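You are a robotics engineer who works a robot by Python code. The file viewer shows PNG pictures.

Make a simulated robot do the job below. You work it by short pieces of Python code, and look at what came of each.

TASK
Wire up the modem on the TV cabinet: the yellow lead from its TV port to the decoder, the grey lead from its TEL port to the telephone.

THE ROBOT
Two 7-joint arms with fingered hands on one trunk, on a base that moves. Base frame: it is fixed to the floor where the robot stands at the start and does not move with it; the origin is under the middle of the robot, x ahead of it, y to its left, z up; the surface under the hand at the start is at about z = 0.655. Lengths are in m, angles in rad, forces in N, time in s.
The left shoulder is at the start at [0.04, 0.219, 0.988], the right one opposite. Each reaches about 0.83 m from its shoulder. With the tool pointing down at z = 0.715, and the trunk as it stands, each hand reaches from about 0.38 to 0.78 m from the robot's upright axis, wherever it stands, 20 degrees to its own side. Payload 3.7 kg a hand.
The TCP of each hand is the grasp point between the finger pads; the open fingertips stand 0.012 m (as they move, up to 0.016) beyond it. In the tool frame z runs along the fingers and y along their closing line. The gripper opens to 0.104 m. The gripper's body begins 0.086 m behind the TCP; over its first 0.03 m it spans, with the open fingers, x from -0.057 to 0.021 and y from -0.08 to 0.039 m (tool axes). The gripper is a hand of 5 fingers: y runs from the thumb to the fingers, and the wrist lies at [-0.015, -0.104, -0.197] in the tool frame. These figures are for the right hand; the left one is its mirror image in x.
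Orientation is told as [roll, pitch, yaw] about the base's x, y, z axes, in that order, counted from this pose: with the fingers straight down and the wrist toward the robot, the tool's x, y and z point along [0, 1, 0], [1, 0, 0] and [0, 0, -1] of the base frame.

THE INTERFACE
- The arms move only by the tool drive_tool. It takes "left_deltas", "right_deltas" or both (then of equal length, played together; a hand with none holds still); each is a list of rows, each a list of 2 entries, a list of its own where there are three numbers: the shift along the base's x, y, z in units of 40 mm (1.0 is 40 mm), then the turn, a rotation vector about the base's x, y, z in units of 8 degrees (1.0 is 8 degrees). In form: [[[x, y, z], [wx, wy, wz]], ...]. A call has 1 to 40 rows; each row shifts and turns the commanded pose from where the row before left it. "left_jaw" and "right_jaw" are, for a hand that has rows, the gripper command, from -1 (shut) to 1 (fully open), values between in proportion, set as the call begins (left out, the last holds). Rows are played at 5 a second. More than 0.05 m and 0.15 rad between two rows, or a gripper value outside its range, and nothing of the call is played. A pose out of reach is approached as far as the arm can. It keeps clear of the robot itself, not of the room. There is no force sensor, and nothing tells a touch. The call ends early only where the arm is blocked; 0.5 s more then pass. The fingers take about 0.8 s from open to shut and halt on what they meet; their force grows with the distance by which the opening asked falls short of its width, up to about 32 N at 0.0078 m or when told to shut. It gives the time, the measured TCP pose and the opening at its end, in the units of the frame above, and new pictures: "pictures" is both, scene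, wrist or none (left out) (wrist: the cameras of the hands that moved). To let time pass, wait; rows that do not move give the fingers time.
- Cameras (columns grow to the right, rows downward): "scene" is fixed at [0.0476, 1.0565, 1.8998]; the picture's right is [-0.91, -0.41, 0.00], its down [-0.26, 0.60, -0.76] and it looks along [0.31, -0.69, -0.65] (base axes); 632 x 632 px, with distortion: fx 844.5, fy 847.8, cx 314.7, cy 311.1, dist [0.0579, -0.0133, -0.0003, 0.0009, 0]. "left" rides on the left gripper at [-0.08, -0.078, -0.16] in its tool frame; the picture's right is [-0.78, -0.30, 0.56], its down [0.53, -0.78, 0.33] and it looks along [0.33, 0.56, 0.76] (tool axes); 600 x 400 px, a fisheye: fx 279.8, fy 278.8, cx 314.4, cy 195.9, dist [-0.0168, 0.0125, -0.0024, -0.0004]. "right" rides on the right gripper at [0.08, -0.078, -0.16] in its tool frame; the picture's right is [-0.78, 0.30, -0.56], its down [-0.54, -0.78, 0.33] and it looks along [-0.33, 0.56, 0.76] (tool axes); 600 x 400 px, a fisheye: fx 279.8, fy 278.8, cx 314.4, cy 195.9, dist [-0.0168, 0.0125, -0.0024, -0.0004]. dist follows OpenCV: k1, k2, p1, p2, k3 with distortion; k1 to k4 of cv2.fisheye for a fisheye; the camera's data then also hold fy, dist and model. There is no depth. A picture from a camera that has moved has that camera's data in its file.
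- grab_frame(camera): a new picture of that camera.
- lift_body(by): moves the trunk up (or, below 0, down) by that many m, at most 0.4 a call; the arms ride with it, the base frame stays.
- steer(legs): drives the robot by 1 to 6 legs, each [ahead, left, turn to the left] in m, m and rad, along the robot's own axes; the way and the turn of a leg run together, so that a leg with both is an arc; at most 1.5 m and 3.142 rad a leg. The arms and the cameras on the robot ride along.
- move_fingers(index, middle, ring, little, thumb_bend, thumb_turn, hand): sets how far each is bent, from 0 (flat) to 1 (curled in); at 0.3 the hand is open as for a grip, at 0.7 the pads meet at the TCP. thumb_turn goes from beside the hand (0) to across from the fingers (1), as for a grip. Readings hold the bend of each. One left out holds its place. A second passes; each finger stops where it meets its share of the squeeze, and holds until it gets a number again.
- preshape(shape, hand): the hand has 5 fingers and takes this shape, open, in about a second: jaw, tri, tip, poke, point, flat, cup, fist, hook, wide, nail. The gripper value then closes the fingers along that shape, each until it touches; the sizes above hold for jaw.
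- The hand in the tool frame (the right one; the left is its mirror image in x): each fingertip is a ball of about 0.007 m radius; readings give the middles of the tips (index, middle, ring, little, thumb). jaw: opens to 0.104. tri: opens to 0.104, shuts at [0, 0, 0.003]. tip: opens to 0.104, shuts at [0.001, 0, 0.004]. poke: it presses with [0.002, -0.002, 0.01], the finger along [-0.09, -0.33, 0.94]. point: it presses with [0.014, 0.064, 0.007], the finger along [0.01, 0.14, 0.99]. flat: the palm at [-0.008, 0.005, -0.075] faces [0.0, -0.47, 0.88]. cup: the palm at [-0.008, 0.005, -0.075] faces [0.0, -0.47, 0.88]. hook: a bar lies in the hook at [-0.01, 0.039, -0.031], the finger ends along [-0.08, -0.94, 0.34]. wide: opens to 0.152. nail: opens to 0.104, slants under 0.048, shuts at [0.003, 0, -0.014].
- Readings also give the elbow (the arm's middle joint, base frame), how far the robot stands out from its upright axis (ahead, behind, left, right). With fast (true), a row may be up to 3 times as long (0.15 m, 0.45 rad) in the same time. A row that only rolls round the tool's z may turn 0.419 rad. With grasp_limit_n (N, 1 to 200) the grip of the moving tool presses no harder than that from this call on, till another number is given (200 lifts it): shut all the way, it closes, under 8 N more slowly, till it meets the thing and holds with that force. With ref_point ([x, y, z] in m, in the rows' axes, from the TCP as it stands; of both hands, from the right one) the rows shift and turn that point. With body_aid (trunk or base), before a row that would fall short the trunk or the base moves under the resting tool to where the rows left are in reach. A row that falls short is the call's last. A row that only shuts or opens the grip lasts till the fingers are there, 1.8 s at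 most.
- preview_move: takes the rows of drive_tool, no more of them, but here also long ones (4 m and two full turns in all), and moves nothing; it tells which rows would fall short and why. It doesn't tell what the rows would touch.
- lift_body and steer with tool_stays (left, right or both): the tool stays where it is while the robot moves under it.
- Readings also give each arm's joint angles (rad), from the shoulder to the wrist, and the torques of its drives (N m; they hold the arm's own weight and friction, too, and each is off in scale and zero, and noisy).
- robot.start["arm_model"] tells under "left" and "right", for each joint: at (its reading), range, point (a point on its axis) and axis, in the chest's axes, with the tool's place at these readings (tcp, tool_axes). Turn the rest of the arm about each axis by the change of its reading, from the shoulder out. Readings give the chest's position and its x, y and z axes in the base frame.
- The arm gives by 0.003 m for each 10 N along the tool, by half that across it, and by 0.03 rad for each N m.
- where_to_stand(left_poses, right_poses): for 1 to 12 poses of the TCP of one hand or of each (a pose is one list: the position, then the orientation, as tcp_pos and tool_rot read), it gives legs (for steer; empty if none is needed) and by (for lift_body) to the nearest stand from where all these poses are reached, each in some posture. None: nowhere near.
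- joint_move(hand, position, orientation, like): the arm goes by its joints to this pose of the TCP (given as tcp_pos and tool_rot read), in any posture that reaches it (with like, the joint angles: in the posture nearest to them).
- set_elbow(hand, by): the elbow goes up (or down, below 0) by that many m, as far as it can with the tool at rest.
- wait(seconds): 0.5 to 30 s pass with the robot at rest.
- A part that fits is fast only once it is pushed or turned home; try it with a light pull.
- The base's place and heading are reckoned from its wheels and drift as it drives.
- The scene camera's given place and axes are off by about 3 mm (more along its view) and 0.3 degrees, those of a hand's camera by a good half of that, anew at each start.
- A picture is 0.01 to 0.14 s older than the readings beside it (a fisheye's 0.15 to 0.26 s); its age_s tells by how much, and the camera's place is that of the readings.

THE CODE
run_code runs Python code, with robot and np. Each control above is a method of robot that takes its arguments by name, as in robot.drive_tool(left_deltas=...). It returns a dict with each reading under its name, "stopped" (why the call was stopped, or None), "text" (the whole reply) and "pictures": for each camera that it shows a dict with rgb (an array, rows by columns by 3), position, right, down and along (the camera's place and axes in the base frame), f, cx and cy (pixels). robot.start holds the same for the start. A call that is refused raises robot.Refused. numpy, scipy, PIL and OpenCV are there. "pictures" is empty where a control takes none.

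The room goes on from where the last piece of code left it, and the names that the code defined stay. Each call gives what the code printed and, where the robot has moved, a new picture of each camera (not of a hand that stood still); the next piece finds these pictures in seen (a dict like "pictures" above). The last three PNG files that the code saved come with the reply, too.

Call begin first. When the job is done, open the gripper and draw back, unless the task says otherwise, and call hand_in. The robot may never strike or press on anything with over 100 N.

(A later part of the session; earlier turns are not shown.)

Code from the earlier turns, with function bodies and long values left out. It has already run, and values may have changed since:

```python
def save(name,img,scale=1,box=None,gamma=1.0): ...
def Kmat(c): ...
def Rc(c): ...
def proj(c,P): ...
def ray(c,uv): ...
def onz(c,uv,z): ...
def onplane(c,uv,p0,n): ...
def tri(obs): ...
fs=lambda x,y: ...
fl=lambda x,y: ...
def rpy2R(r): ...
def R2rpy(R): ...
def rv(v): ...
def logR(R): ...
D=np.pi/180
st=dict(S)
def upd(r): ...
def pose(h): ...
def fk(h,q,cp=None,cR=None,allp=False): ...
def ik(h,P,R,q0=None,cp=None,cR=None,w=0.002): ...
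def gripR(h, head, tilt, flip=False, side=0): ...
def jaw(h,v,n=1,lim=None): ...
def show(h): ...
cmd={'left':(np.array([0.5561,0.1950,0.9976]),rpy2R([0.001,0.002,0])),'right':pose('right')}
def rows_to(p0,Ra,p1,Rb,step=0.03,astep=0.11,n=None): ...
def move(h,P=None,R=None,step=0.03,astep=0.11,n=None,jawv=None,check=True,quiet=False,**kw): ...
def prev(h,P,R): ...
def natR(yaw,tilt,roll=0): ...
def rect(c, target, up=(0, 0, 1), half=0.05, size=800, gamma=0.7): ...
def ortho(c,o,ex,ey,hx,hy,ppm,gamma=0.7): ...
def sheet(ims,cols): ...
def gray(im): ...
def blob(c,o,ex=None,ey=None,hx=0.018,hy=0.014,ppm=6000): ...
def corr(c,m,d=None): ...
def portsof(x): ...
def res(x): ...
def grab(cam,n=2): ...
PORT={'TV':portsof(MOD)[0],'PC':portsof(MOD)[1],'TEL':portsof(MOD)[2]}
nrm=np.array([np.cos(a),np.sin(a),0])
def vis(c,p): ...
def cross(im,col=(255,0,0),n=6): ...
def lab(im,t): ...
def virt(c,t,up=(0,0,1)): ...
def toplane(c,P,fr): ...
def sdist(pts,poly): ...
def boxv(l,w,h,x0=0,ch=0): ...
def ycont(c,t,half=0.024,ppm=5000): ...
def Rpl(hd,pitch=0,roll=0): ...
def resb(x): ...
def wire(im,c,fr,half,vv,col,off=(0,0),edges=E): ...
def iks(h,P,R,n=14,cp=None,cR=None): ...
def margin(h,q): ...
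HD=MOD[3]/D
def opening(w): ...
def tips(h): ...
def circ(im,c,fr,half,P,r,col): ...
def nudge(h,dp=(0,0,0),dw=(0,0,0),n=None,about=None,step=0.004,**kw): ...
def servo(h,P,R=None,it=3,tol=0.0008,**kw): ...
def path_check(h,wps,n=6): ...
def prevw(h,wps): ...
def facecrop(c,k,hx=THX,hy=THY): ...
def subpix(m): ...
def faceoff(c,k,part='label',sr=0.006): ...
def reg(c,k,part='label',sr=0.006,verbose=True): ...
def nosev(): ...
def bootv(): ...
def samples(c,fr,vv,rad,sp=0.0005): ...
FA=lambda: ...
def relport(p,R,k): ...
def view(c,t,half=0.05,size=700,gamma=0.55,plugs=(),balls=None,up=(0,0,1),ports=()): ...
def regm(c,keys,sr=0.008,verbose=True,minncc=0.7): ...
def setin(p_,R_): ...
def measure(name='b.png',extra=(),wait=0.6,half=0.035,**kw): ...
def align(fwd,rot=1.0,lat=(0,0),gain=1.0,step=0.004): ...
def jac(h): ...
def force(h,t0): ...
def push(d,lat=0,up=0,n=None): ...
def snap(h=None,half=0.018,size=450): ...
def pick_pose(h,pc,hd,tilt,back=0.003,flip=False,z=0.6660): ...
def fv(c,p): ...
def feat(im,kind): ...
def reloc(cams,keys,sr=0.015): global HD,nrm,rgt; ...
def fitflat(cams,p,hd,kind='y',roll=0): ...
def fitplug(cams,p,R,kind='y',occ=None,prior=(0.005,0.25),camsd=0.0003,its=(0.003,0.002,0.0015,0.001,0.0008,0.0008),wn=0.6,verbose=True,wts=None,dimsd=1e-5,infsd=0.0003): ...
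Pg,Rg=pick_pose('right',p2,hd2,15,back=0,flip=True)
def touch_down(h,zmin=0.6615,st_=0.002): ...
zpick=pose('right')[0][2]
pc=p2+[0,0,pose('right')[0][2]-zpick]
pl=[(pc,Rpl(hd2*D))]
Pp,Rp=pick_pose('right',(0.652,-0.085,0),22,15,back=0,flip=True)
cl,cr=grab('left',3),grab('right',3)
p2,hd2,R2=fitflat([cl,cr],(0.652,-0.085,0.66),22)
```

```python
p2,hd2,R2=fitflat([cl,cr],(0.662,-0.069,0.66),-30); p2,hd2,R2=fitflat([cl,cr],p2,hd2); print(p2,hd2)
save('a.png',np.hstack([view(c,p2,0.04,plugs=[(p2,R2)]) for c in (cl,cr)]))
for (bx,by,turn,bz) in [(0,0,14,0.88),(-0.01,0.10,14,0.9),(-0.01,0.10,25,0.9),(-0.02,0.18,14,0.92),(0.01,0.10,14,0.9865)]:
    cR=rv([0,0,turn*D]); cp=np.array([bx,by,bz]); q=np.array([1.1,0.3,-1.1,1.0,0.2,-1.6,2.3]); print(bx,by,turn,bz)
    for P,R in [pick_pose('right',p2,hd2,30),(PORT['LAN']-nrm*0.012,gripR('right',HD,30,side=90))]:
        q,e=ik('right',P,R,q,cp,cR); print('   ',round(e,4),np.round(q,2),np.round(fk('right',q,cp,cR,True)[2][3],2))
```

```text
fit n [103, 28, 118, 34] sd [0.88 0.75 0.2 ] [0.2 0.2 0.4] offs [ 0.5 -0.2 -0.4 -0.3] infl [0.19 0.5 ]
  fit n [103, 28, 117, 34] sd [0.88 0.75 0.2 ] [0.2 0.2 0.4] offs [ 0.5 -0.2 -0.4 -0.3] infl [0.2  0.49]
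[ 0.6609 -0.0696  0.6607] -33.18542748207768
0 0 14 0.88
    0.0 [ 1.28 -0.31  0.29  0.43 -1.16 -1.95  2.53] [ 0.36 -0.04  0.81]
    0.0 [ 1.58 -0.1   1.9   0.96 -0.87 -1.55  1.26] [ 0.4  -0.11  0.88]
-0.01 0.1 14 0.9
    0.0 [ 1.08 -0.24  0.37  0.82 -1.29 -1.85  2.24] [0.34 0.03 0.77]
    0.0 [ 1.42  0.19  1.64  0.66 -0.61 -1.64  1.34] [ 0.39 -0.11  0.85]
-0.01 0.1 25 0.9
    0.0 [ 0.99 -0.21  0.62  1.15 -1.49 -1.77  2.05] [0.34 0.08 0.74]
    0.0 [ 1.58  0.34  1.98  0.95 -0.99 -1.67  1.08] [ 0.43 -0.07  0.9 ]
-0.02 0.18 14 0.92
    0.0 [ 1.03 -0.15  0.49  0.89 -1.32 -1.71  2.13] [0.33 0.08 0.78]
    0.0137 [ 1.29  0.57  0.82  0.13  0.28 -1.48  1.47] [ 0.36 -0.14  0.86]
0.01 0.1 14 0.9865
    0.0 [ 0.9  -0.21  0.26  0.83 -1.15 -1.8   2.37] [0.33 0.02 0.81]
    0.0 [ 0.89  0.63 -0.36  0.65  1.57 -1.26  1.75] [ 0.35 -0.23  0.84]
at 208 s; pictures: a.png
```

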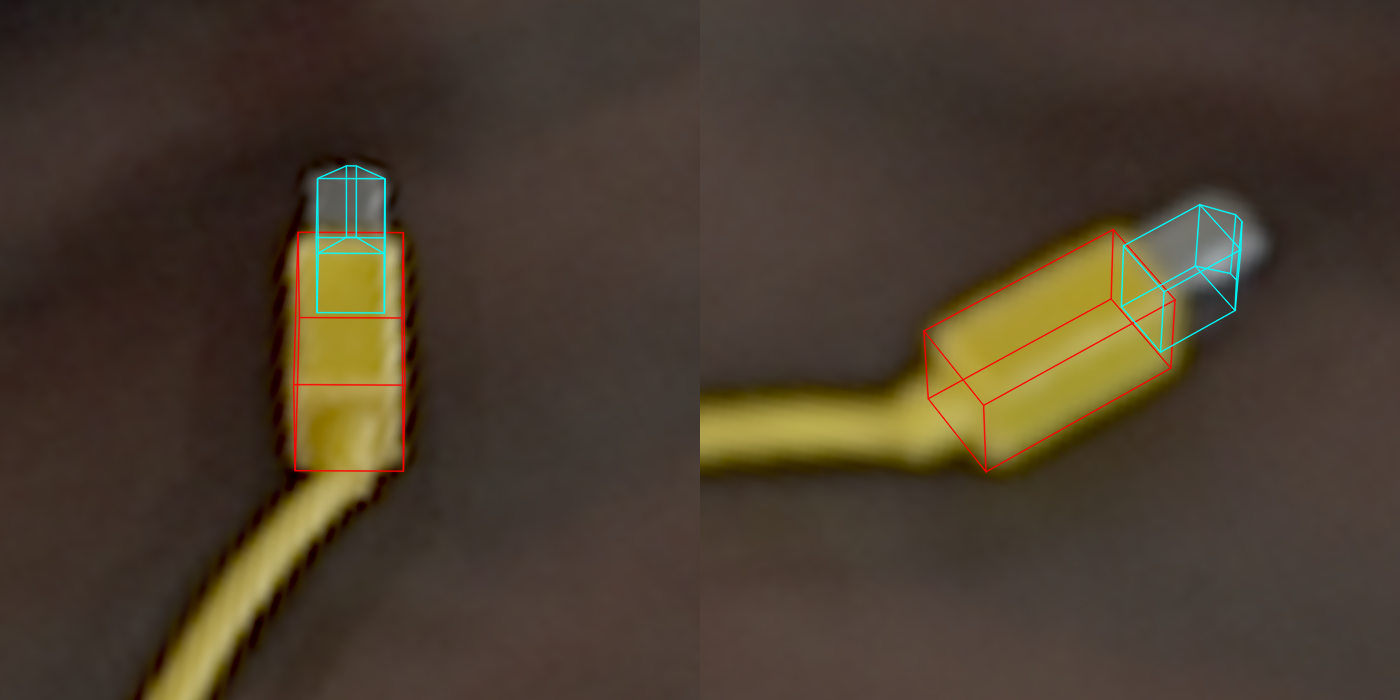

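```python
move('right',(0.60,-0.16,0.82),natR(10,20))
move('left',(0.56,0.20,0.83),natR(-10,30))
r=upd(robot.steer(legs=[[0.0245,0.097,0]])); print(st['robot x, y, heading'],st['stands out'])
for h in cmd: cmd[h]=pose(h)
upd(robot.wait(seconds=0.5)); cs=[grab('left',2),grab('right',2)]
reloc(cs,['TV:label','PC','TEL','LAN','LIG'])
p2,hd2,R2=fitflat([cs[1]],p2,hd2); print(p2,hd2)
Pg,Rg=pick_pose('right',p2,hd2,30)
wps=[((0.62,-0.07,0.80),gripR('right',30,25)),(Pg+[-0.01,0,0.08],Rg),(Pg,Rg)]
path_check('right',wps,2); prevw('right',wps)
```

```text
right at [ 0.6006 -0.1611  0.8211] err mm [ 0.6 -1.1  1.1] deg [0.32 0.06 0.03] q [ 0.71  1.02 -0.56  2.07  0.58 -1.25  0.83] elb [0.2793, -0.4289, 0.8698]
left at [0.5597 0.2005 0.8313] err mm [-0.3  0.5  1.3] deg [-0.17  0.18 -0.14] q [ 1.45  0.71 -1.53  1.88  0.46 -0.82  1.18] elb [0.1834, 0.4705, 0.9525]
[0.0028, 0.0983, 0.253] [0.624, 0.429, 0.473, 0.563]
reloc 9 [1.62 0.96] 0.11 rms px 0.48 [('l', 'TV'), ('l', 'PC'), ('l', 'TEL'), ('l', 'LAN'), ('l', 'LIG'), ('r', 'TV'), ('r', 'PC'), ('r', 'TEL'), ('r', 'LIG')]
reloc 9 [ 0.09 -0.01] 0.04 rms px 0.46 [('l', 'TV'), ('l', 'PC'), ('l', 'TEL'), ('l', 'LAN'), ('l', 'LIG'), ('r', 'TV'), ('r', 'PC'), ('r', 'TEL'), ('r', 'LIG')]
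  fit n [111, 36] sd [1.25 1.03 0.2 ] [0.2 0.2 0.6] offs [-0. -0.] infl [0.22]
[ 0.6603 -0.0691  0.6607] -32.63218736987123
0.0 [ 1.32  1.08 -1.33  2.02  0.57 -1.45  1.73] [ 0.32 -0.32  0.95] [ 0.45 -0.06  0.97]
0.0 [ 1.53  0.95 -1.55  1.86  0.79 -1.65  2.33] [ 0.35 -0.29  0.98] [ 0.48 -0.03  0.97]
0.0 [ 1.63  0.67 -1.79  1.56  0.97 -1.85  2.86] [ 0.39 -0.21  0.99] [0.53 0.04 0.94]
0.0213 [ 1.47  0.33 -1.65  0.85  0.98 -1.99  2.98] [ 0.41 -0.11  0.95] [0.63 0.08 0.91]
0.0111 [ 1.32  0.32 -1.45  0.84  0.76 -1.99  2.98] [ 0.4  -0.11  0.91] [0.63 0.08 0.87]
0.0 [ 1.15  0.28 -1.18  0.81  0.46 -1.99  2.93] [ 0.39 -0.1   0.86] [0.62 0.08 0.83]
20 every row is in reach
right fingertips at the last pose, as now bent (base frame): [[0.645, -0.087, 0.661], [0.633, -0.047, 0.701], [0.619, -0.035, 0.7], [0.608, -0.027, 0.7], [0.67, -0.048, 0.662]]
at 214 s; pictures: scene, right, left
```

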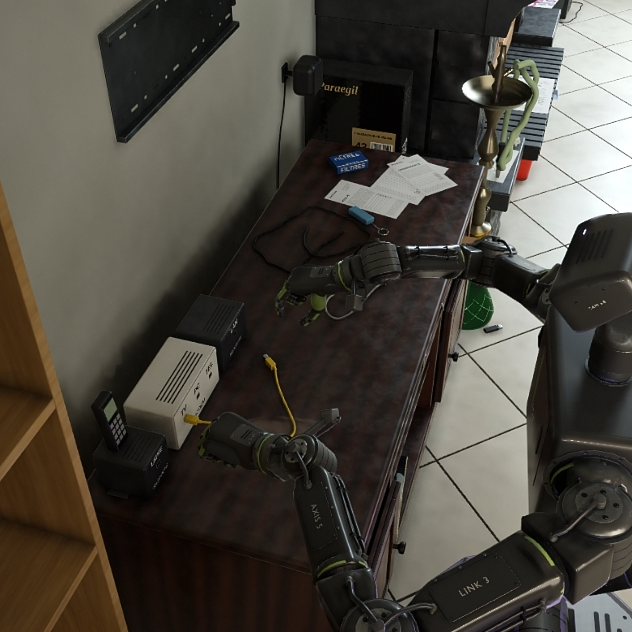

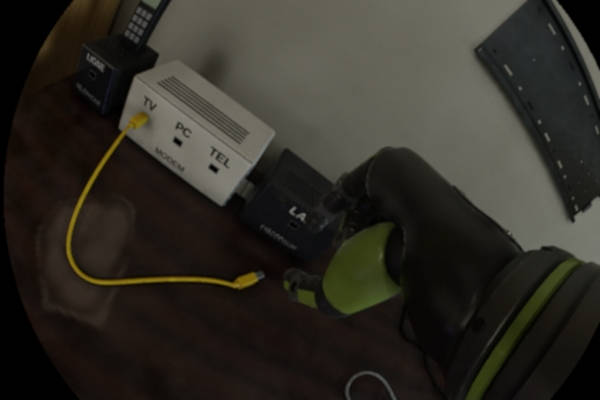

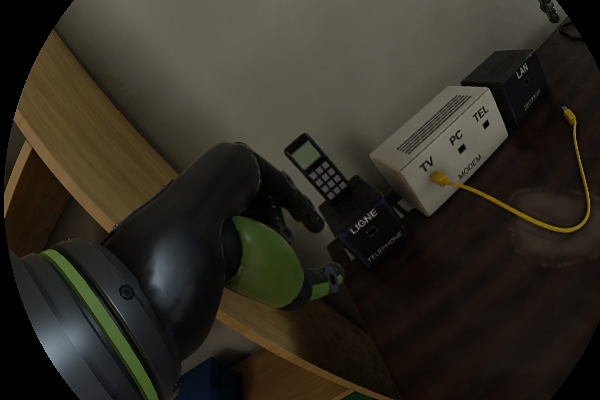

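```python
move('right',*wps[0]); upd(robot.set_elbow(hand='right',by=-0.07)); print(st['right_elbow'],st['right_joint angles'])
move('right',Pg+[-0.01,0,0.07],Rg); move('right',Pg+[0,0,0.02],Rg,step=0.012)
upd(robot.wait(seconds=0.6)); cr=grab('right',3); crr=regm(cr,['TEL','LAN','PC'])
pr,hr,Rr_=fitflat([cr],p2,hd2); print(pr,hr)
save('a.png',view(cr,p2,0.04,plugs=[(pr,Rr_)],balls=tips('right')[[0,4]]))
```

```text
right at [ 0.6199 -0.0695  0.7987] err mm [-0.1  0.5 -1.3] deg [ 0.26  0.24 -0.39] q [ 0.78  0.59 -0.47  1.87  0.15 -1.98  1.72] elb [0.3328, -0.216, 0.806]
[0.3095, -0.1088, 0.7514] [0.663, 0.199, -0.084, 1.868, -0.325, -1.943, 1.243]
right at [ 0.6466 -0.0673  0.7347] err mm [ 0.3 -0.7 -1.3] deg [ 0.16  0.14 -0.32] q [ 0.92 -0.12  0.04  1.03 -0.99 -2.02  2.23] elb [0.3418, -0.0009, 0.8113]
right at [ 0.6549 -0.0665  0.6841] err mm [-1.4  0.1 -1.9] deg [ 0.16  0.14 -0.32] q [ 0.92 -0.07 -0.04  0.87 -0.83 -1.95  2.4 ] elb [0.3441, -0.0137, 0.8089]
  regm right t [-0.24 -1.45  0.66] r [ 0.   -0.01 -0.02] [('LAN', 0.93, [0.0, -0.0])]
  fit n [114, 35] sd [0.98 1.05 0.2 ] [0.2 0.2 0.6] offs [-0.  0.] infl [0.07]
[ 0.6609 -0.0669  0.6607] -32.81944788079293
at 223 s; pictures: scene, right, a.png
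```

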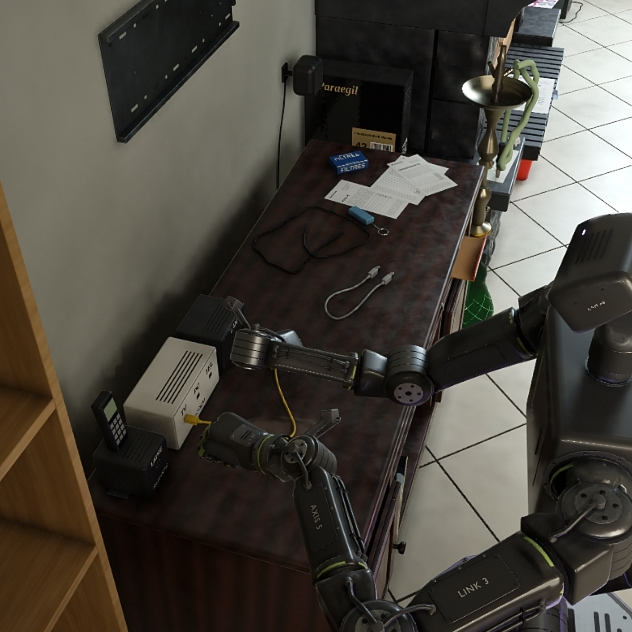

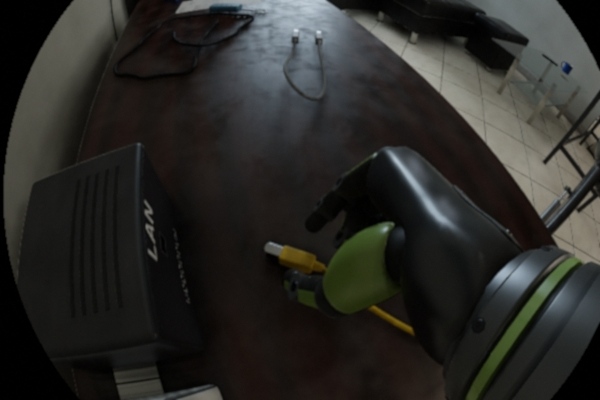

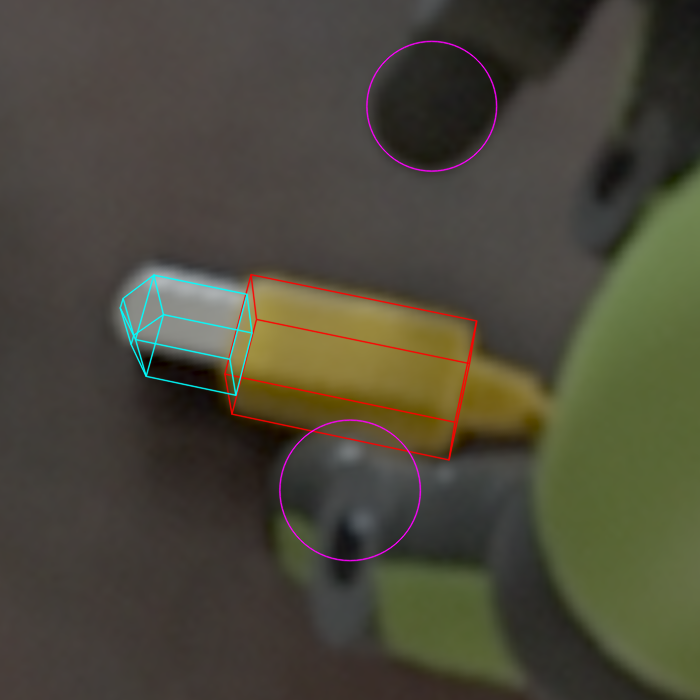

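```python
p2,hd2=pr,hr
Pg,Rg=pick_pose('right',p2,hd2,30,back=0.004)
move('right',Pg+[0,0,0.006],Rg,step=0.005); servo('right',Pg+[0,0,0.005],Rg,it=1); touch_down('right'); nudge('right',(0,0,0.0015))
cr0=grab('right',3)
jaw('right',-1,7,lim=28); upd(robot.wait(seconds=0.5)); show('right'); pk=pose('right')
nudge('right',(0,0,0.025),step=0.005); upd(robot.wait(seconds=0.6)); cr=grab('right',3); show('right')
pc=p2+pose('right')[0]-pk[0]; pl=[(pc,Rpl(hd2*D))]
save('a.png',np.hstack([view(cr0,p2,0.035,plugs=[(p2,Rpl(hd2*D))]),view(cr,pc,0.035,plugs=pl,balls=tips('right')[[0,4]])]))
```

```text
right at [ 0.6552 -0.0645  0.671 ] err mm [-0.9 -0.7 -1. ] deg [ 0.1   0.05 -0.14] q [ 0.91 -0.05 -0.11  0.83 -0.75 -1.95  2.46] elb [0.3444, -0.0188, 0.8058]
servo right [ 0.6569 -0.0647  0.6699] err [ 0.8 -0.9 -1.1] cmd-off [0.9 0.7 1. ]
  cmd 0.6700 z 0.6678 F [ 0.   0.5 -1.1]
  cmd 0.6680 z 0.6675 F [ 0.5 -0.  -2.9]
  cmd 0.6660 z 0.6672 F [ 2.2 -0.4 -6.1]
  cmd 0.6640 z 0.6672 F [ 2.2 -0.6 -8.8]
right tip w 0.0068 bend [0.69, 1.0, 1.0, 1.0, 0.65, 1.0] 
   tips [[0.0025, 0.0081, 0.0042], [-0.0076, -0.0033, -0.0587], [-0.0247, -0.0059, -0.0656], [-0.0364, -0.0059, -0.0695], [0.0024, -0.0118, 0.0013]]
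right tip w 0.0086 bend [0.69, 1.0, 1.0, 1.0, 0.65, 1.0] 
   tips [[0.0012, 0.009, 0.0034], [-0.0081, -0.0019, -0.0592], [-0.0247, -0.0044, -0.0656], [-0.0374, -0.0036, -0.0709], [0.0014, -0.0135, 0.0027]]
at 231 s; pictures: scene, right, a.png
```

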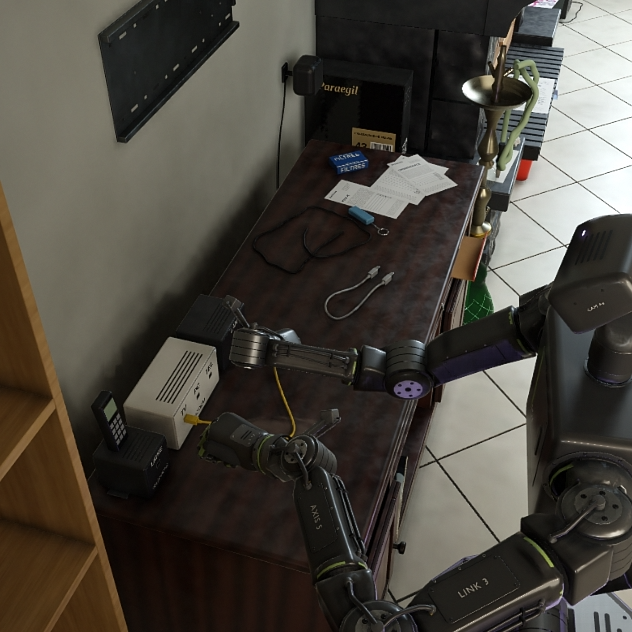

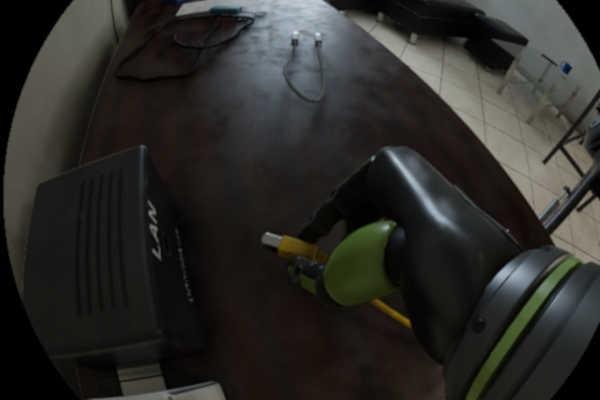

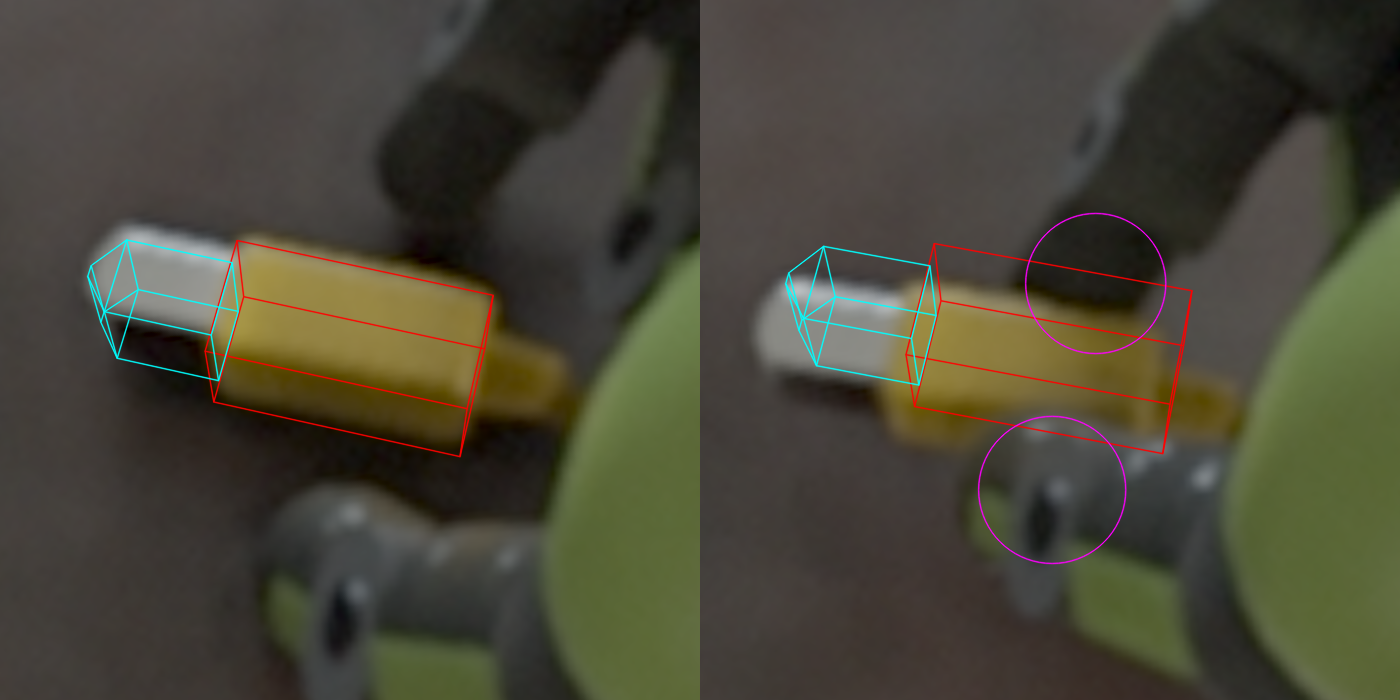

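```python
Ppre=PORT['LAN']-nrm*0.07+[0,0,0.03]
wps=[((0.655,-0.07,0.73),gripR('right',-10,30,side=35)),(Ppre,gripR('right',HD,30,side=90))]
path_check('right',wps); prevw('right',wps)
for P,R in wps: move('right',P,R,step=0.015,astep=0.07)
show('right')
```

```text
0.0 [ 0.79 -0.17  0.24  1.34 -0.85 -1.81  2.02] [0.31 0.   0.78] [0.58 0.02 0.9 ]
0.0 [ 0.71 -0.06  0.29  1.59 -0.42 -1.84  1.87] [ 0.31 -0.03  0.75] [ 0.54 -0.06  0.92]
0.0 [ 0.69  0.83 -0.42  1.48  1.08 -1.38  2.5 ] [ 0.3  -0.28  0.83] [ 0.56 -0.17  0.9 ]
0.0 [ 0.68  0.85 -0.4   1.12  1.72 -1.19  2.  ] [ 0.3  -0.29  0.83] [ 0.59 -0.26  0.84]
14 every row is in reach
right fingertips at the last pose, as now bent (base frame): [[0.683, -0.085, 0.726], [0.649, -0.139, 0.737], [0.631, -0.139, 0.739], [0.618, -0.138, 0.74], [0.682, -0.086, 0.748]]
right at [ 0.6536 -0.0717  0.727 ] err mm [-1.4 -1.7 -3. ] deg [ 0.05  0.21 -0.06] q [ 0.67  0.09  0.14  1.6  -0.23 -1.9   2.03] elb [0.3031, -0.0788, 0.7469]
right at [ 0.6781 -0.0869  0.7333] err mm [-2.2  0.3 -1.9] deg [ 0.2   0.09 -0.44] q [ 0.74  0.26  0.62  1.14  0.71 -1.78  1.8 ] elb [0.3259, -0.1393, 0.7693]
right tip w 0.0091 bend [0.69, 1.0, 1.0, 1.0, 0.65, 1.0] 
   tips [[0.0032, 0.0077, 0.0044], [-0.0081, -0.0019, -0.0592], [-0.0247, -0.0044, -0.0656], [-0.0374, -0.0036, -0.0709], [0.0025, -0.0132, 0.0038]]
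at 238 s; pictures: scene, right
```

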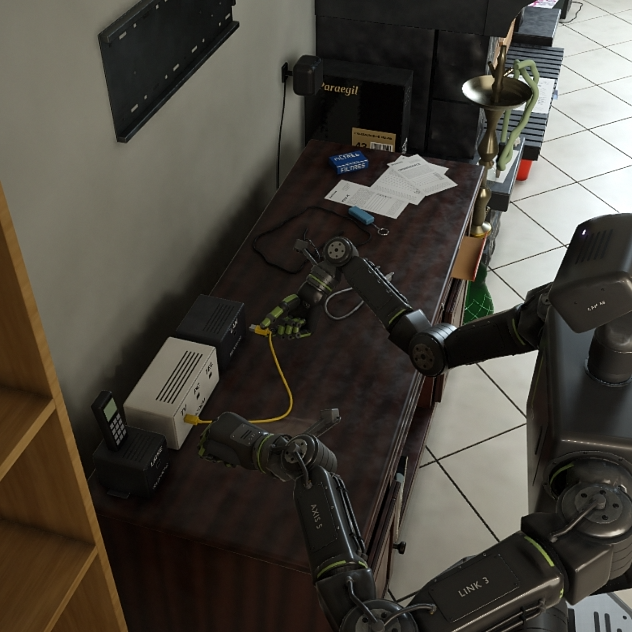

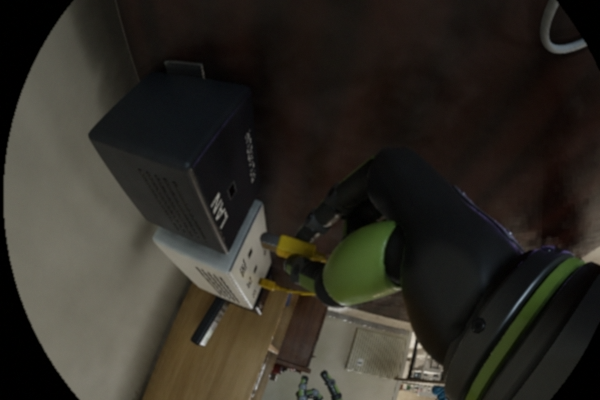

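```python
upd(robot.set_elbow(hand='right',by=0.06)); print(st['right_elbow'],st['right_joint angles'],pose('right')[0])
r=upd(robot.steer(legs=[[-0.0235,-0.107,0]],tool_stays='right')); print(st['robot x, y, heading'],st['right_elbow'],st['right_joint angles'],pose('right')[0])
for h in cmd: cmd[h]=pose(h)
for P,y,t in [((0.66,0.04,0.78),-25,32),((0.66,0.02,0.78),-35,32),((0.64,0.05,0.78),-15,32)]:
    q,e=ik('left',np.array(P),natR(y,t)); R=natR(y,t); print(e,np.round(q,2),'cam',np.array(P)+R@[-0.08,-0.078,-0.16],np.round(fk('left',q,allp=True)[2][3],2))
move('left',(0.65,0.045,0.785),natR(-20,32))
upd(robot.wait(seconds=0.6)); cl,cr=grab('left',3),grab('right',3)
reloc([cl,cr],['TV:label','PC','TEL','LAN'])
pc=pose('right')[0]+nrm*0.03
save('a.png',np.hstack([view(c,pc,0.06,ports=[PORT['LAN']],gamma=0.45) for c in (cl,cr)]))
```

```text
[0.3663, -0.067, 0.8274] [1.018, 0.045, 1.18, 1.134, 0.024, -1.922, 1.421] [ 0.6805 -0.0863  0.7356]
[0.0016, -0.0078, 0.249] [0.3433, -0.094, 0.8202] [0.995, -0.222, 1.124, 1.297, -0.016, -1.829, 1.506] [ 0.6783 -0.0847  0.7326]
2.589464438791052e-06 [ 1.19  0.17 -1.26  1.25  0.56 -0.56  0.62] cam [0.4894 0.0313 0.8744] [0.27 0.32 0.87]
3.280829799335483e-06 [ 1.22  0.14 -1.27  1.14  0.99 -0.44  0.16] cam [0.4905 0.041  0.8744] [0.27 0.31 0.88]
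2.3425339656361174e-06 [ 1.14  0.19 -1.26  1.42  0.25 -0.79  0.94] cam [0.4735 0.0118 0.8744] [0.26 0.33 0.86]
left at [0.6524 0.046  0.7868] err mm [2.4 1.  1.8] deg [ 0.08  0.06 -0.25] q [ 1.38  0.22 -1.56  1.35  0.39 -0.6   1.12] elb [0.275, 0.3389, 0.9252]
reloc 4 [-1.59  1.62] 0.09 rms px 0.38 [('l', 'TV'), ('l', 'LAN'), ('r', 'TEL'), ('r', 'LAN')]
reloc 4 [-0.17 -0.13] 0.04 rms px 0.28 [('l', 'TV'), ('l', 'LAN'), ('r', 'TEL'), ('r', 'LAN')]
at 245 s; pictures: scene, left, a.png
```

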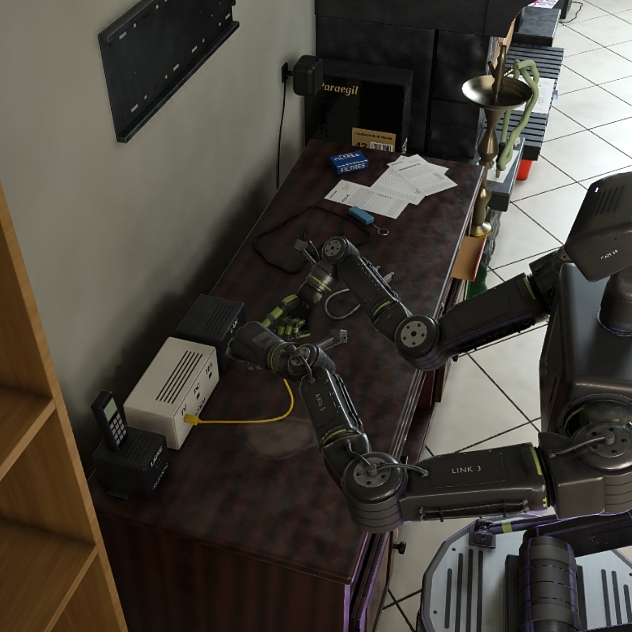

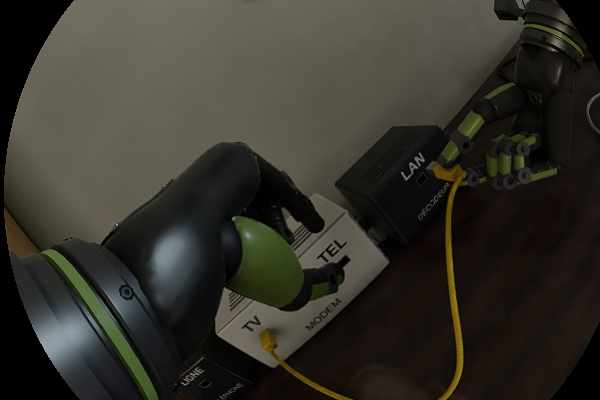

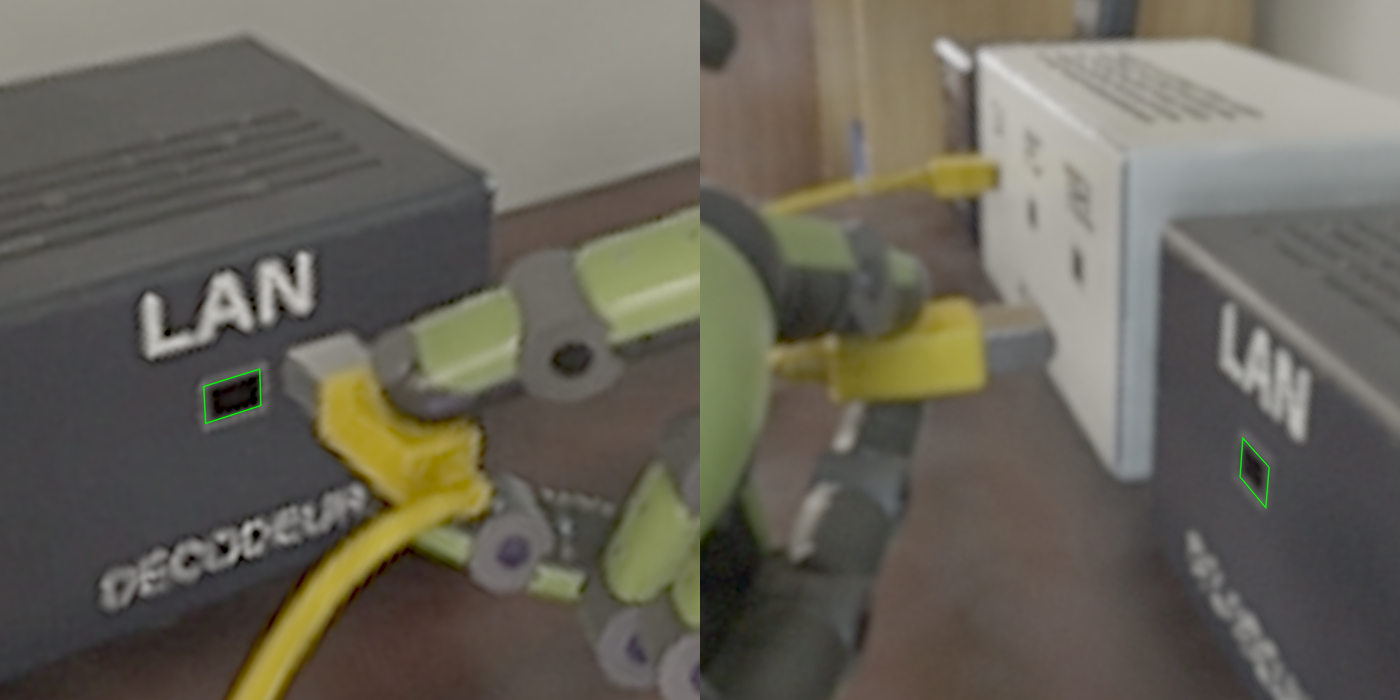

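```python
G={'h':'right','k':'LAN','kind':'y','keys':{'left':['LAN:label','TV:label','LIG'],'right':['LAN','TEL']}}
u2=np.array([np.cos(hd2*D),np.sin(hd2*D),0])
G['pin']=pk[1].T@(p2+u2*0.002-pk[0])+[0,-0.003,0]; G['Rin']=pk[1].T@Rpl((hd2-3)*D)
measure(wait=0,vb=True); measure(wait=0)
prevw('right',[(PORT['LAN']-nrm*0.05,cmd['right'][1]),(PORT['LAN']-nrm*0.005,cmd['right'][1])])
```

```text
regm left t [-0.03  0.01 -0.03] r [0.05 0.01 0.16] [('LAN:label', 0.99, [-0.0, 0.0]), ('TV:label', 0.99, [0.1, -0.2]), ('LIG', 0.96, [-0.1, 0.2])]
  regm right t [ 0.02  0.36 -0.6 ] r [ 0.02  0.01 -0.1 ] [('LAN', 0.89, [0.0, 0.0]), ('TEL', 0.81, [-0.1, -0.0])]
  fit n [70, 42, 76, 31] sd [0.31 0.33 0.28] [2.2 0.7 0.7] offs [-0.  -0.1 -0.1  0.1] infl [-0.01 -0.03]
  in-hand change mm [-3.   2.   0.2] deg [ 2.1 -0.9 -5.8] lag [ 0.2 -3.   2.2] w 0.0086
LAN tip fwd/left/up mm [-38.48   5.36  29.77] yaw 0.7 pitch(up) 3.1 roll -1.2
  fit n [69, 41, 78, 33] sd [0.31 0.33 0.27] [2.2 0.7 0.7] offs [-0.  -0.1 -0.1  0.1] infl [-0.03 -0.03]
  in-hand change mm [0. 0. 0.] deg [ 0.3 -0.1 -0. ] lag [ 0.2 -3.   2.2] w 0.0086
LAN tip fwd/left/up mm [-38.45   5.41  29.81] yaw 0.8 pitch(up) 3.2 roll -1.0
3 every row is in reach
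right fingertips at the last pose, as now bent (base frame): [[0.747, -0.076, 0.697], [0.713, -0.131, 0.708], [0.695, -0.13, 0.71], [0.682, -0.13, 0.711], [0.746, -0.078, 0.719]]
at 245 s; pictures: scene, b.png
```

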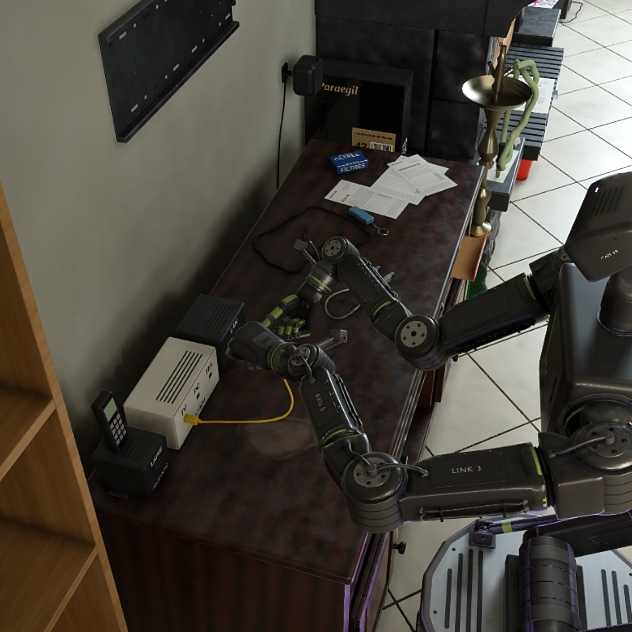

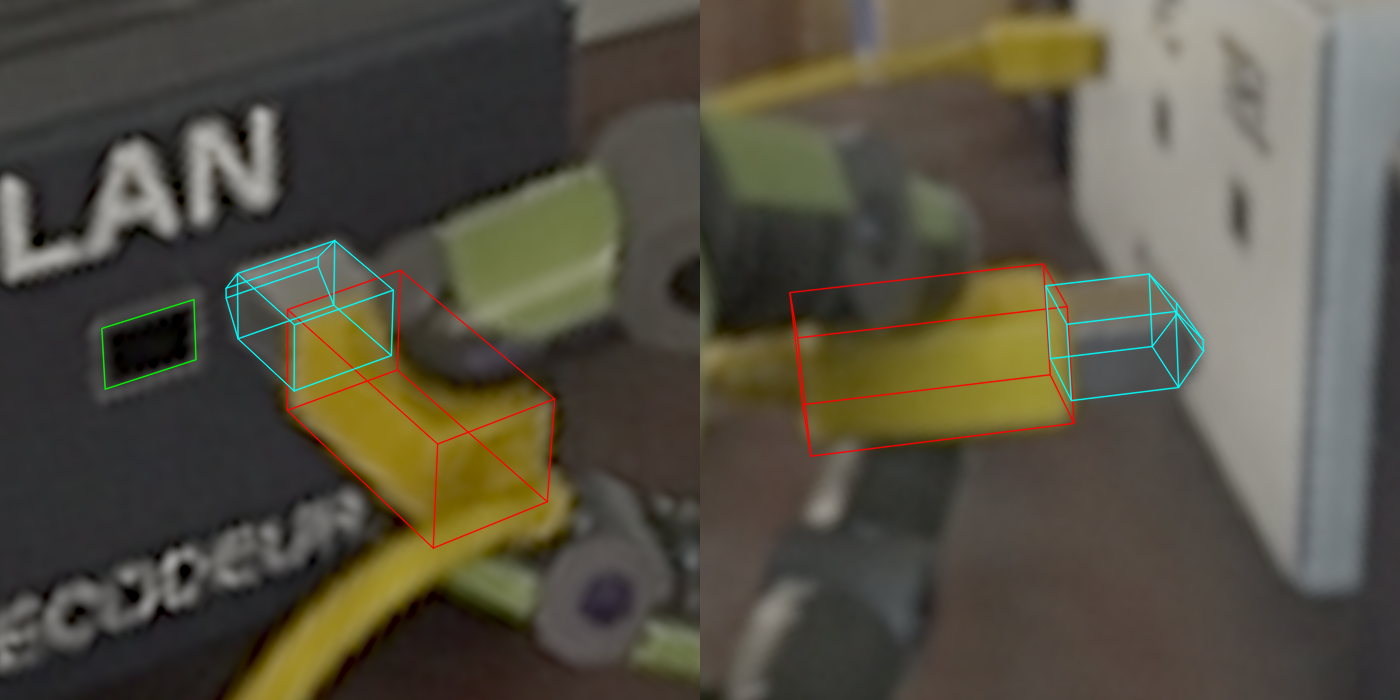

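```python
cmd['right']=pose('right')
align(-0.015,rot=(0.5,0.7,0.7),step=0.006); measure(name='a.png')
align(-0.008,rot=(0.5,0.6,0.6),step=0.002); measure(); print(st['right_joint angles'],st['right_elbow'])
```

```text
align move mm [ 23.5  -5.4 -29.8] deg [ 0.5  2.3 -0.5]
  fit n [72, 29, 80, 26] sd [0.3  0.32 0.28] [2.3 0.8 0.7] offs [-0. -0. -0.  0.] infl [0.12 0.01]
  in-hand change mm [ 1.2 -1.2 -2.4] deg [-1.  -0.  -0.2] lag [-0.   2.8 -2.5] w 0.0086
LAN tip fwd/left/up mm [-15.22   0.33  -1.29] yaw 0.6 pitch(up) 0.8 roll -1.2
  align move mm [ 7.2 -0.3  1.3] deg [ 0.6  0.5 -0.4]
  fit n [72, 27, 76, 28] sd [0.31 0.32 0.28] [2.2 0.8 0.8] offs [ 0.   0.1  0.1 -0.1] infl [0.16 0.07]
  in-hand change mm [-0.7 -0.1  1. ] deg [-1.8 -0.3 -1. ] lag [ 0.8  1.4 -2.2] w 0.0086
LAN tip fwd/left/up mm [-7.33  0.08  0.36] yaw 0.8 pitch(up) 0.3 roll -2.8
[0.885, -0.021, 0.817, 1.031, 0.312, -1.663, 1.712] [0.3438, -0.156, 0.7946]
at 249 s; pictures: scene, right, a.png, b.png
```

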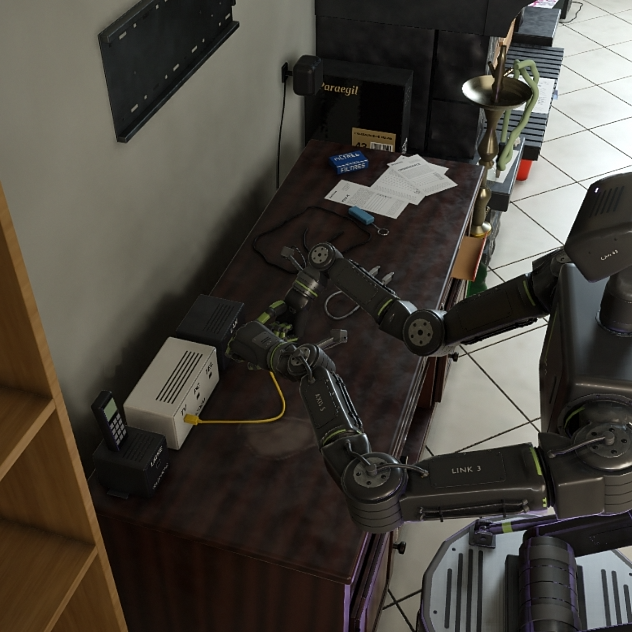

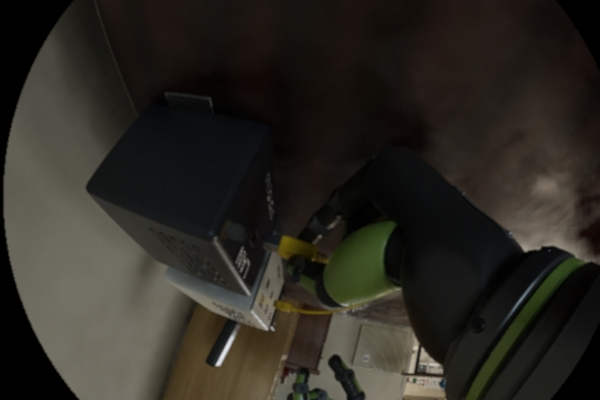

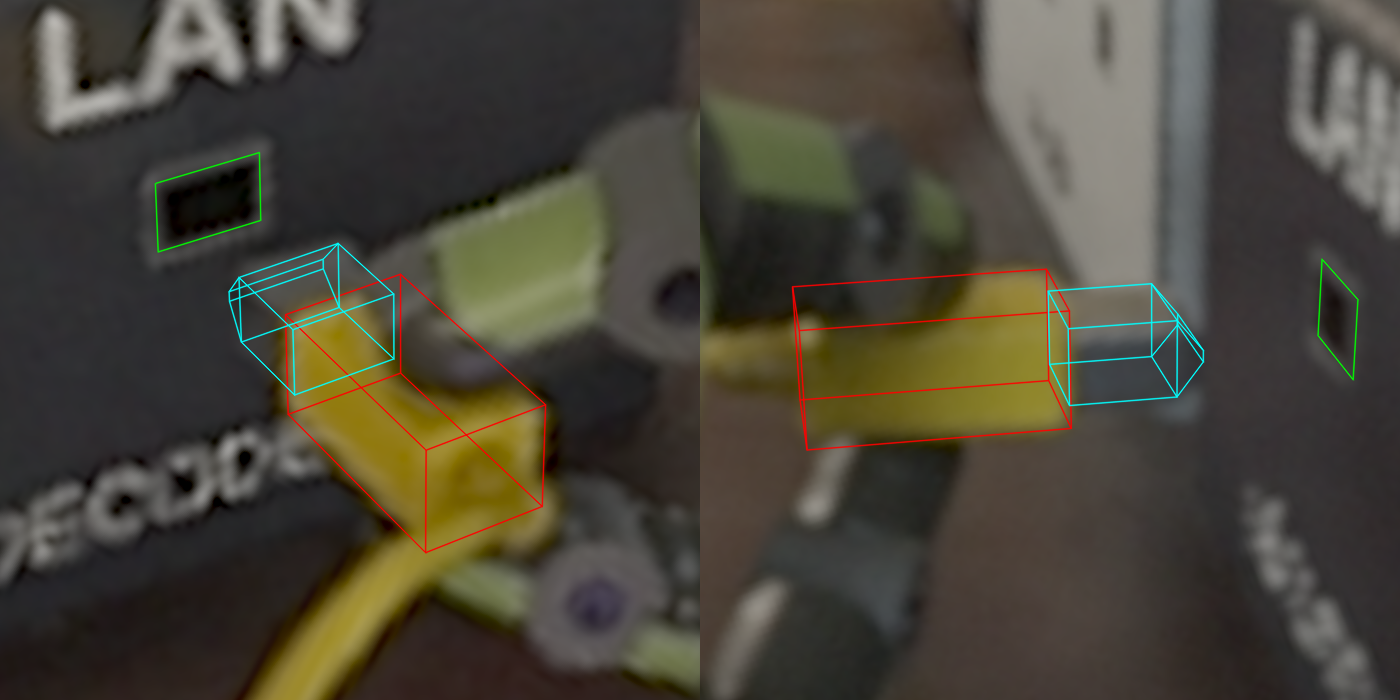

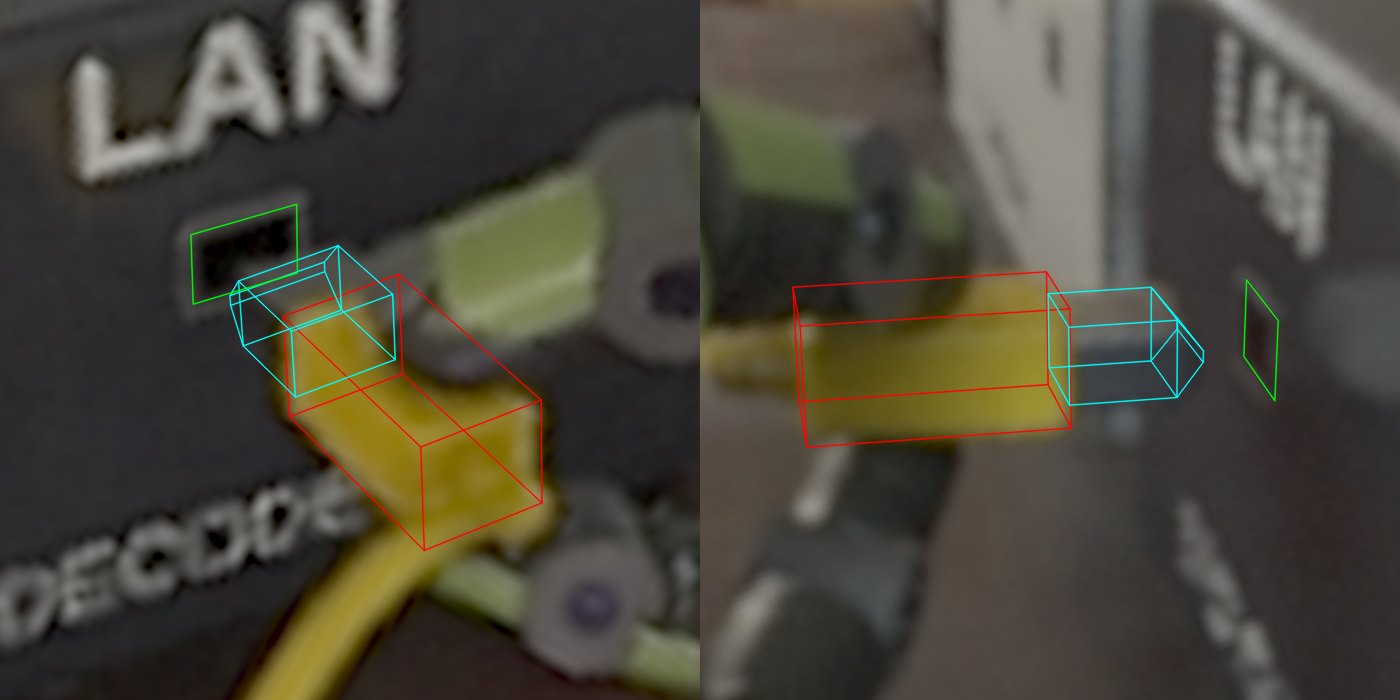

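```python
align(-0.002,rot=(0.4,0,0.3),step=0.002); measure(half=0.025,vb=True); tq0=np.array(st['right_joint torques'])
save('a.png',np.hstack([view(c,PORT['LAN']-nrm*0.008,0.018,gamma=0.45) for c in G['cs']]))
```

```text
align move mm [ 5.3 -0.1 -0.4] deg [ 1.1 -0.  -0.2]
  regm left t [-0.14  0.07 -0.02] r [0.04 0.01 0.17] [('LAN:label', 0.99, [-0.0, 0.0]), ('TV:label', 0.99, [0.1, -0.2]), ('LIG', 0.96, [-0.1, 0.2])]
  regm right t [-1.63  0.13 -0.28] r [-0.  0.  0.] [('LAN', 0.79, [0.0, 0.0])]
  fit n [69, 23, 78, 25] sd [0.31 0.32 0.28] [2.1 0.9 0.9] offs [-0.  0. -0.  0.] infl [0.26 0.04]
  in-hand change mm [ 0.9 -1.1 -0.1] deg [-2.   0.1 -2.9] lag [-0.3  3.  -3.4] w 0.0086
LAN tip fwd/left/up mm [-2.28  0.87  0.32] yaw 0.1 pitch(up) 1.4 roll -4.8
at 251 s; pictures: scene, right, b.png, a.png
```

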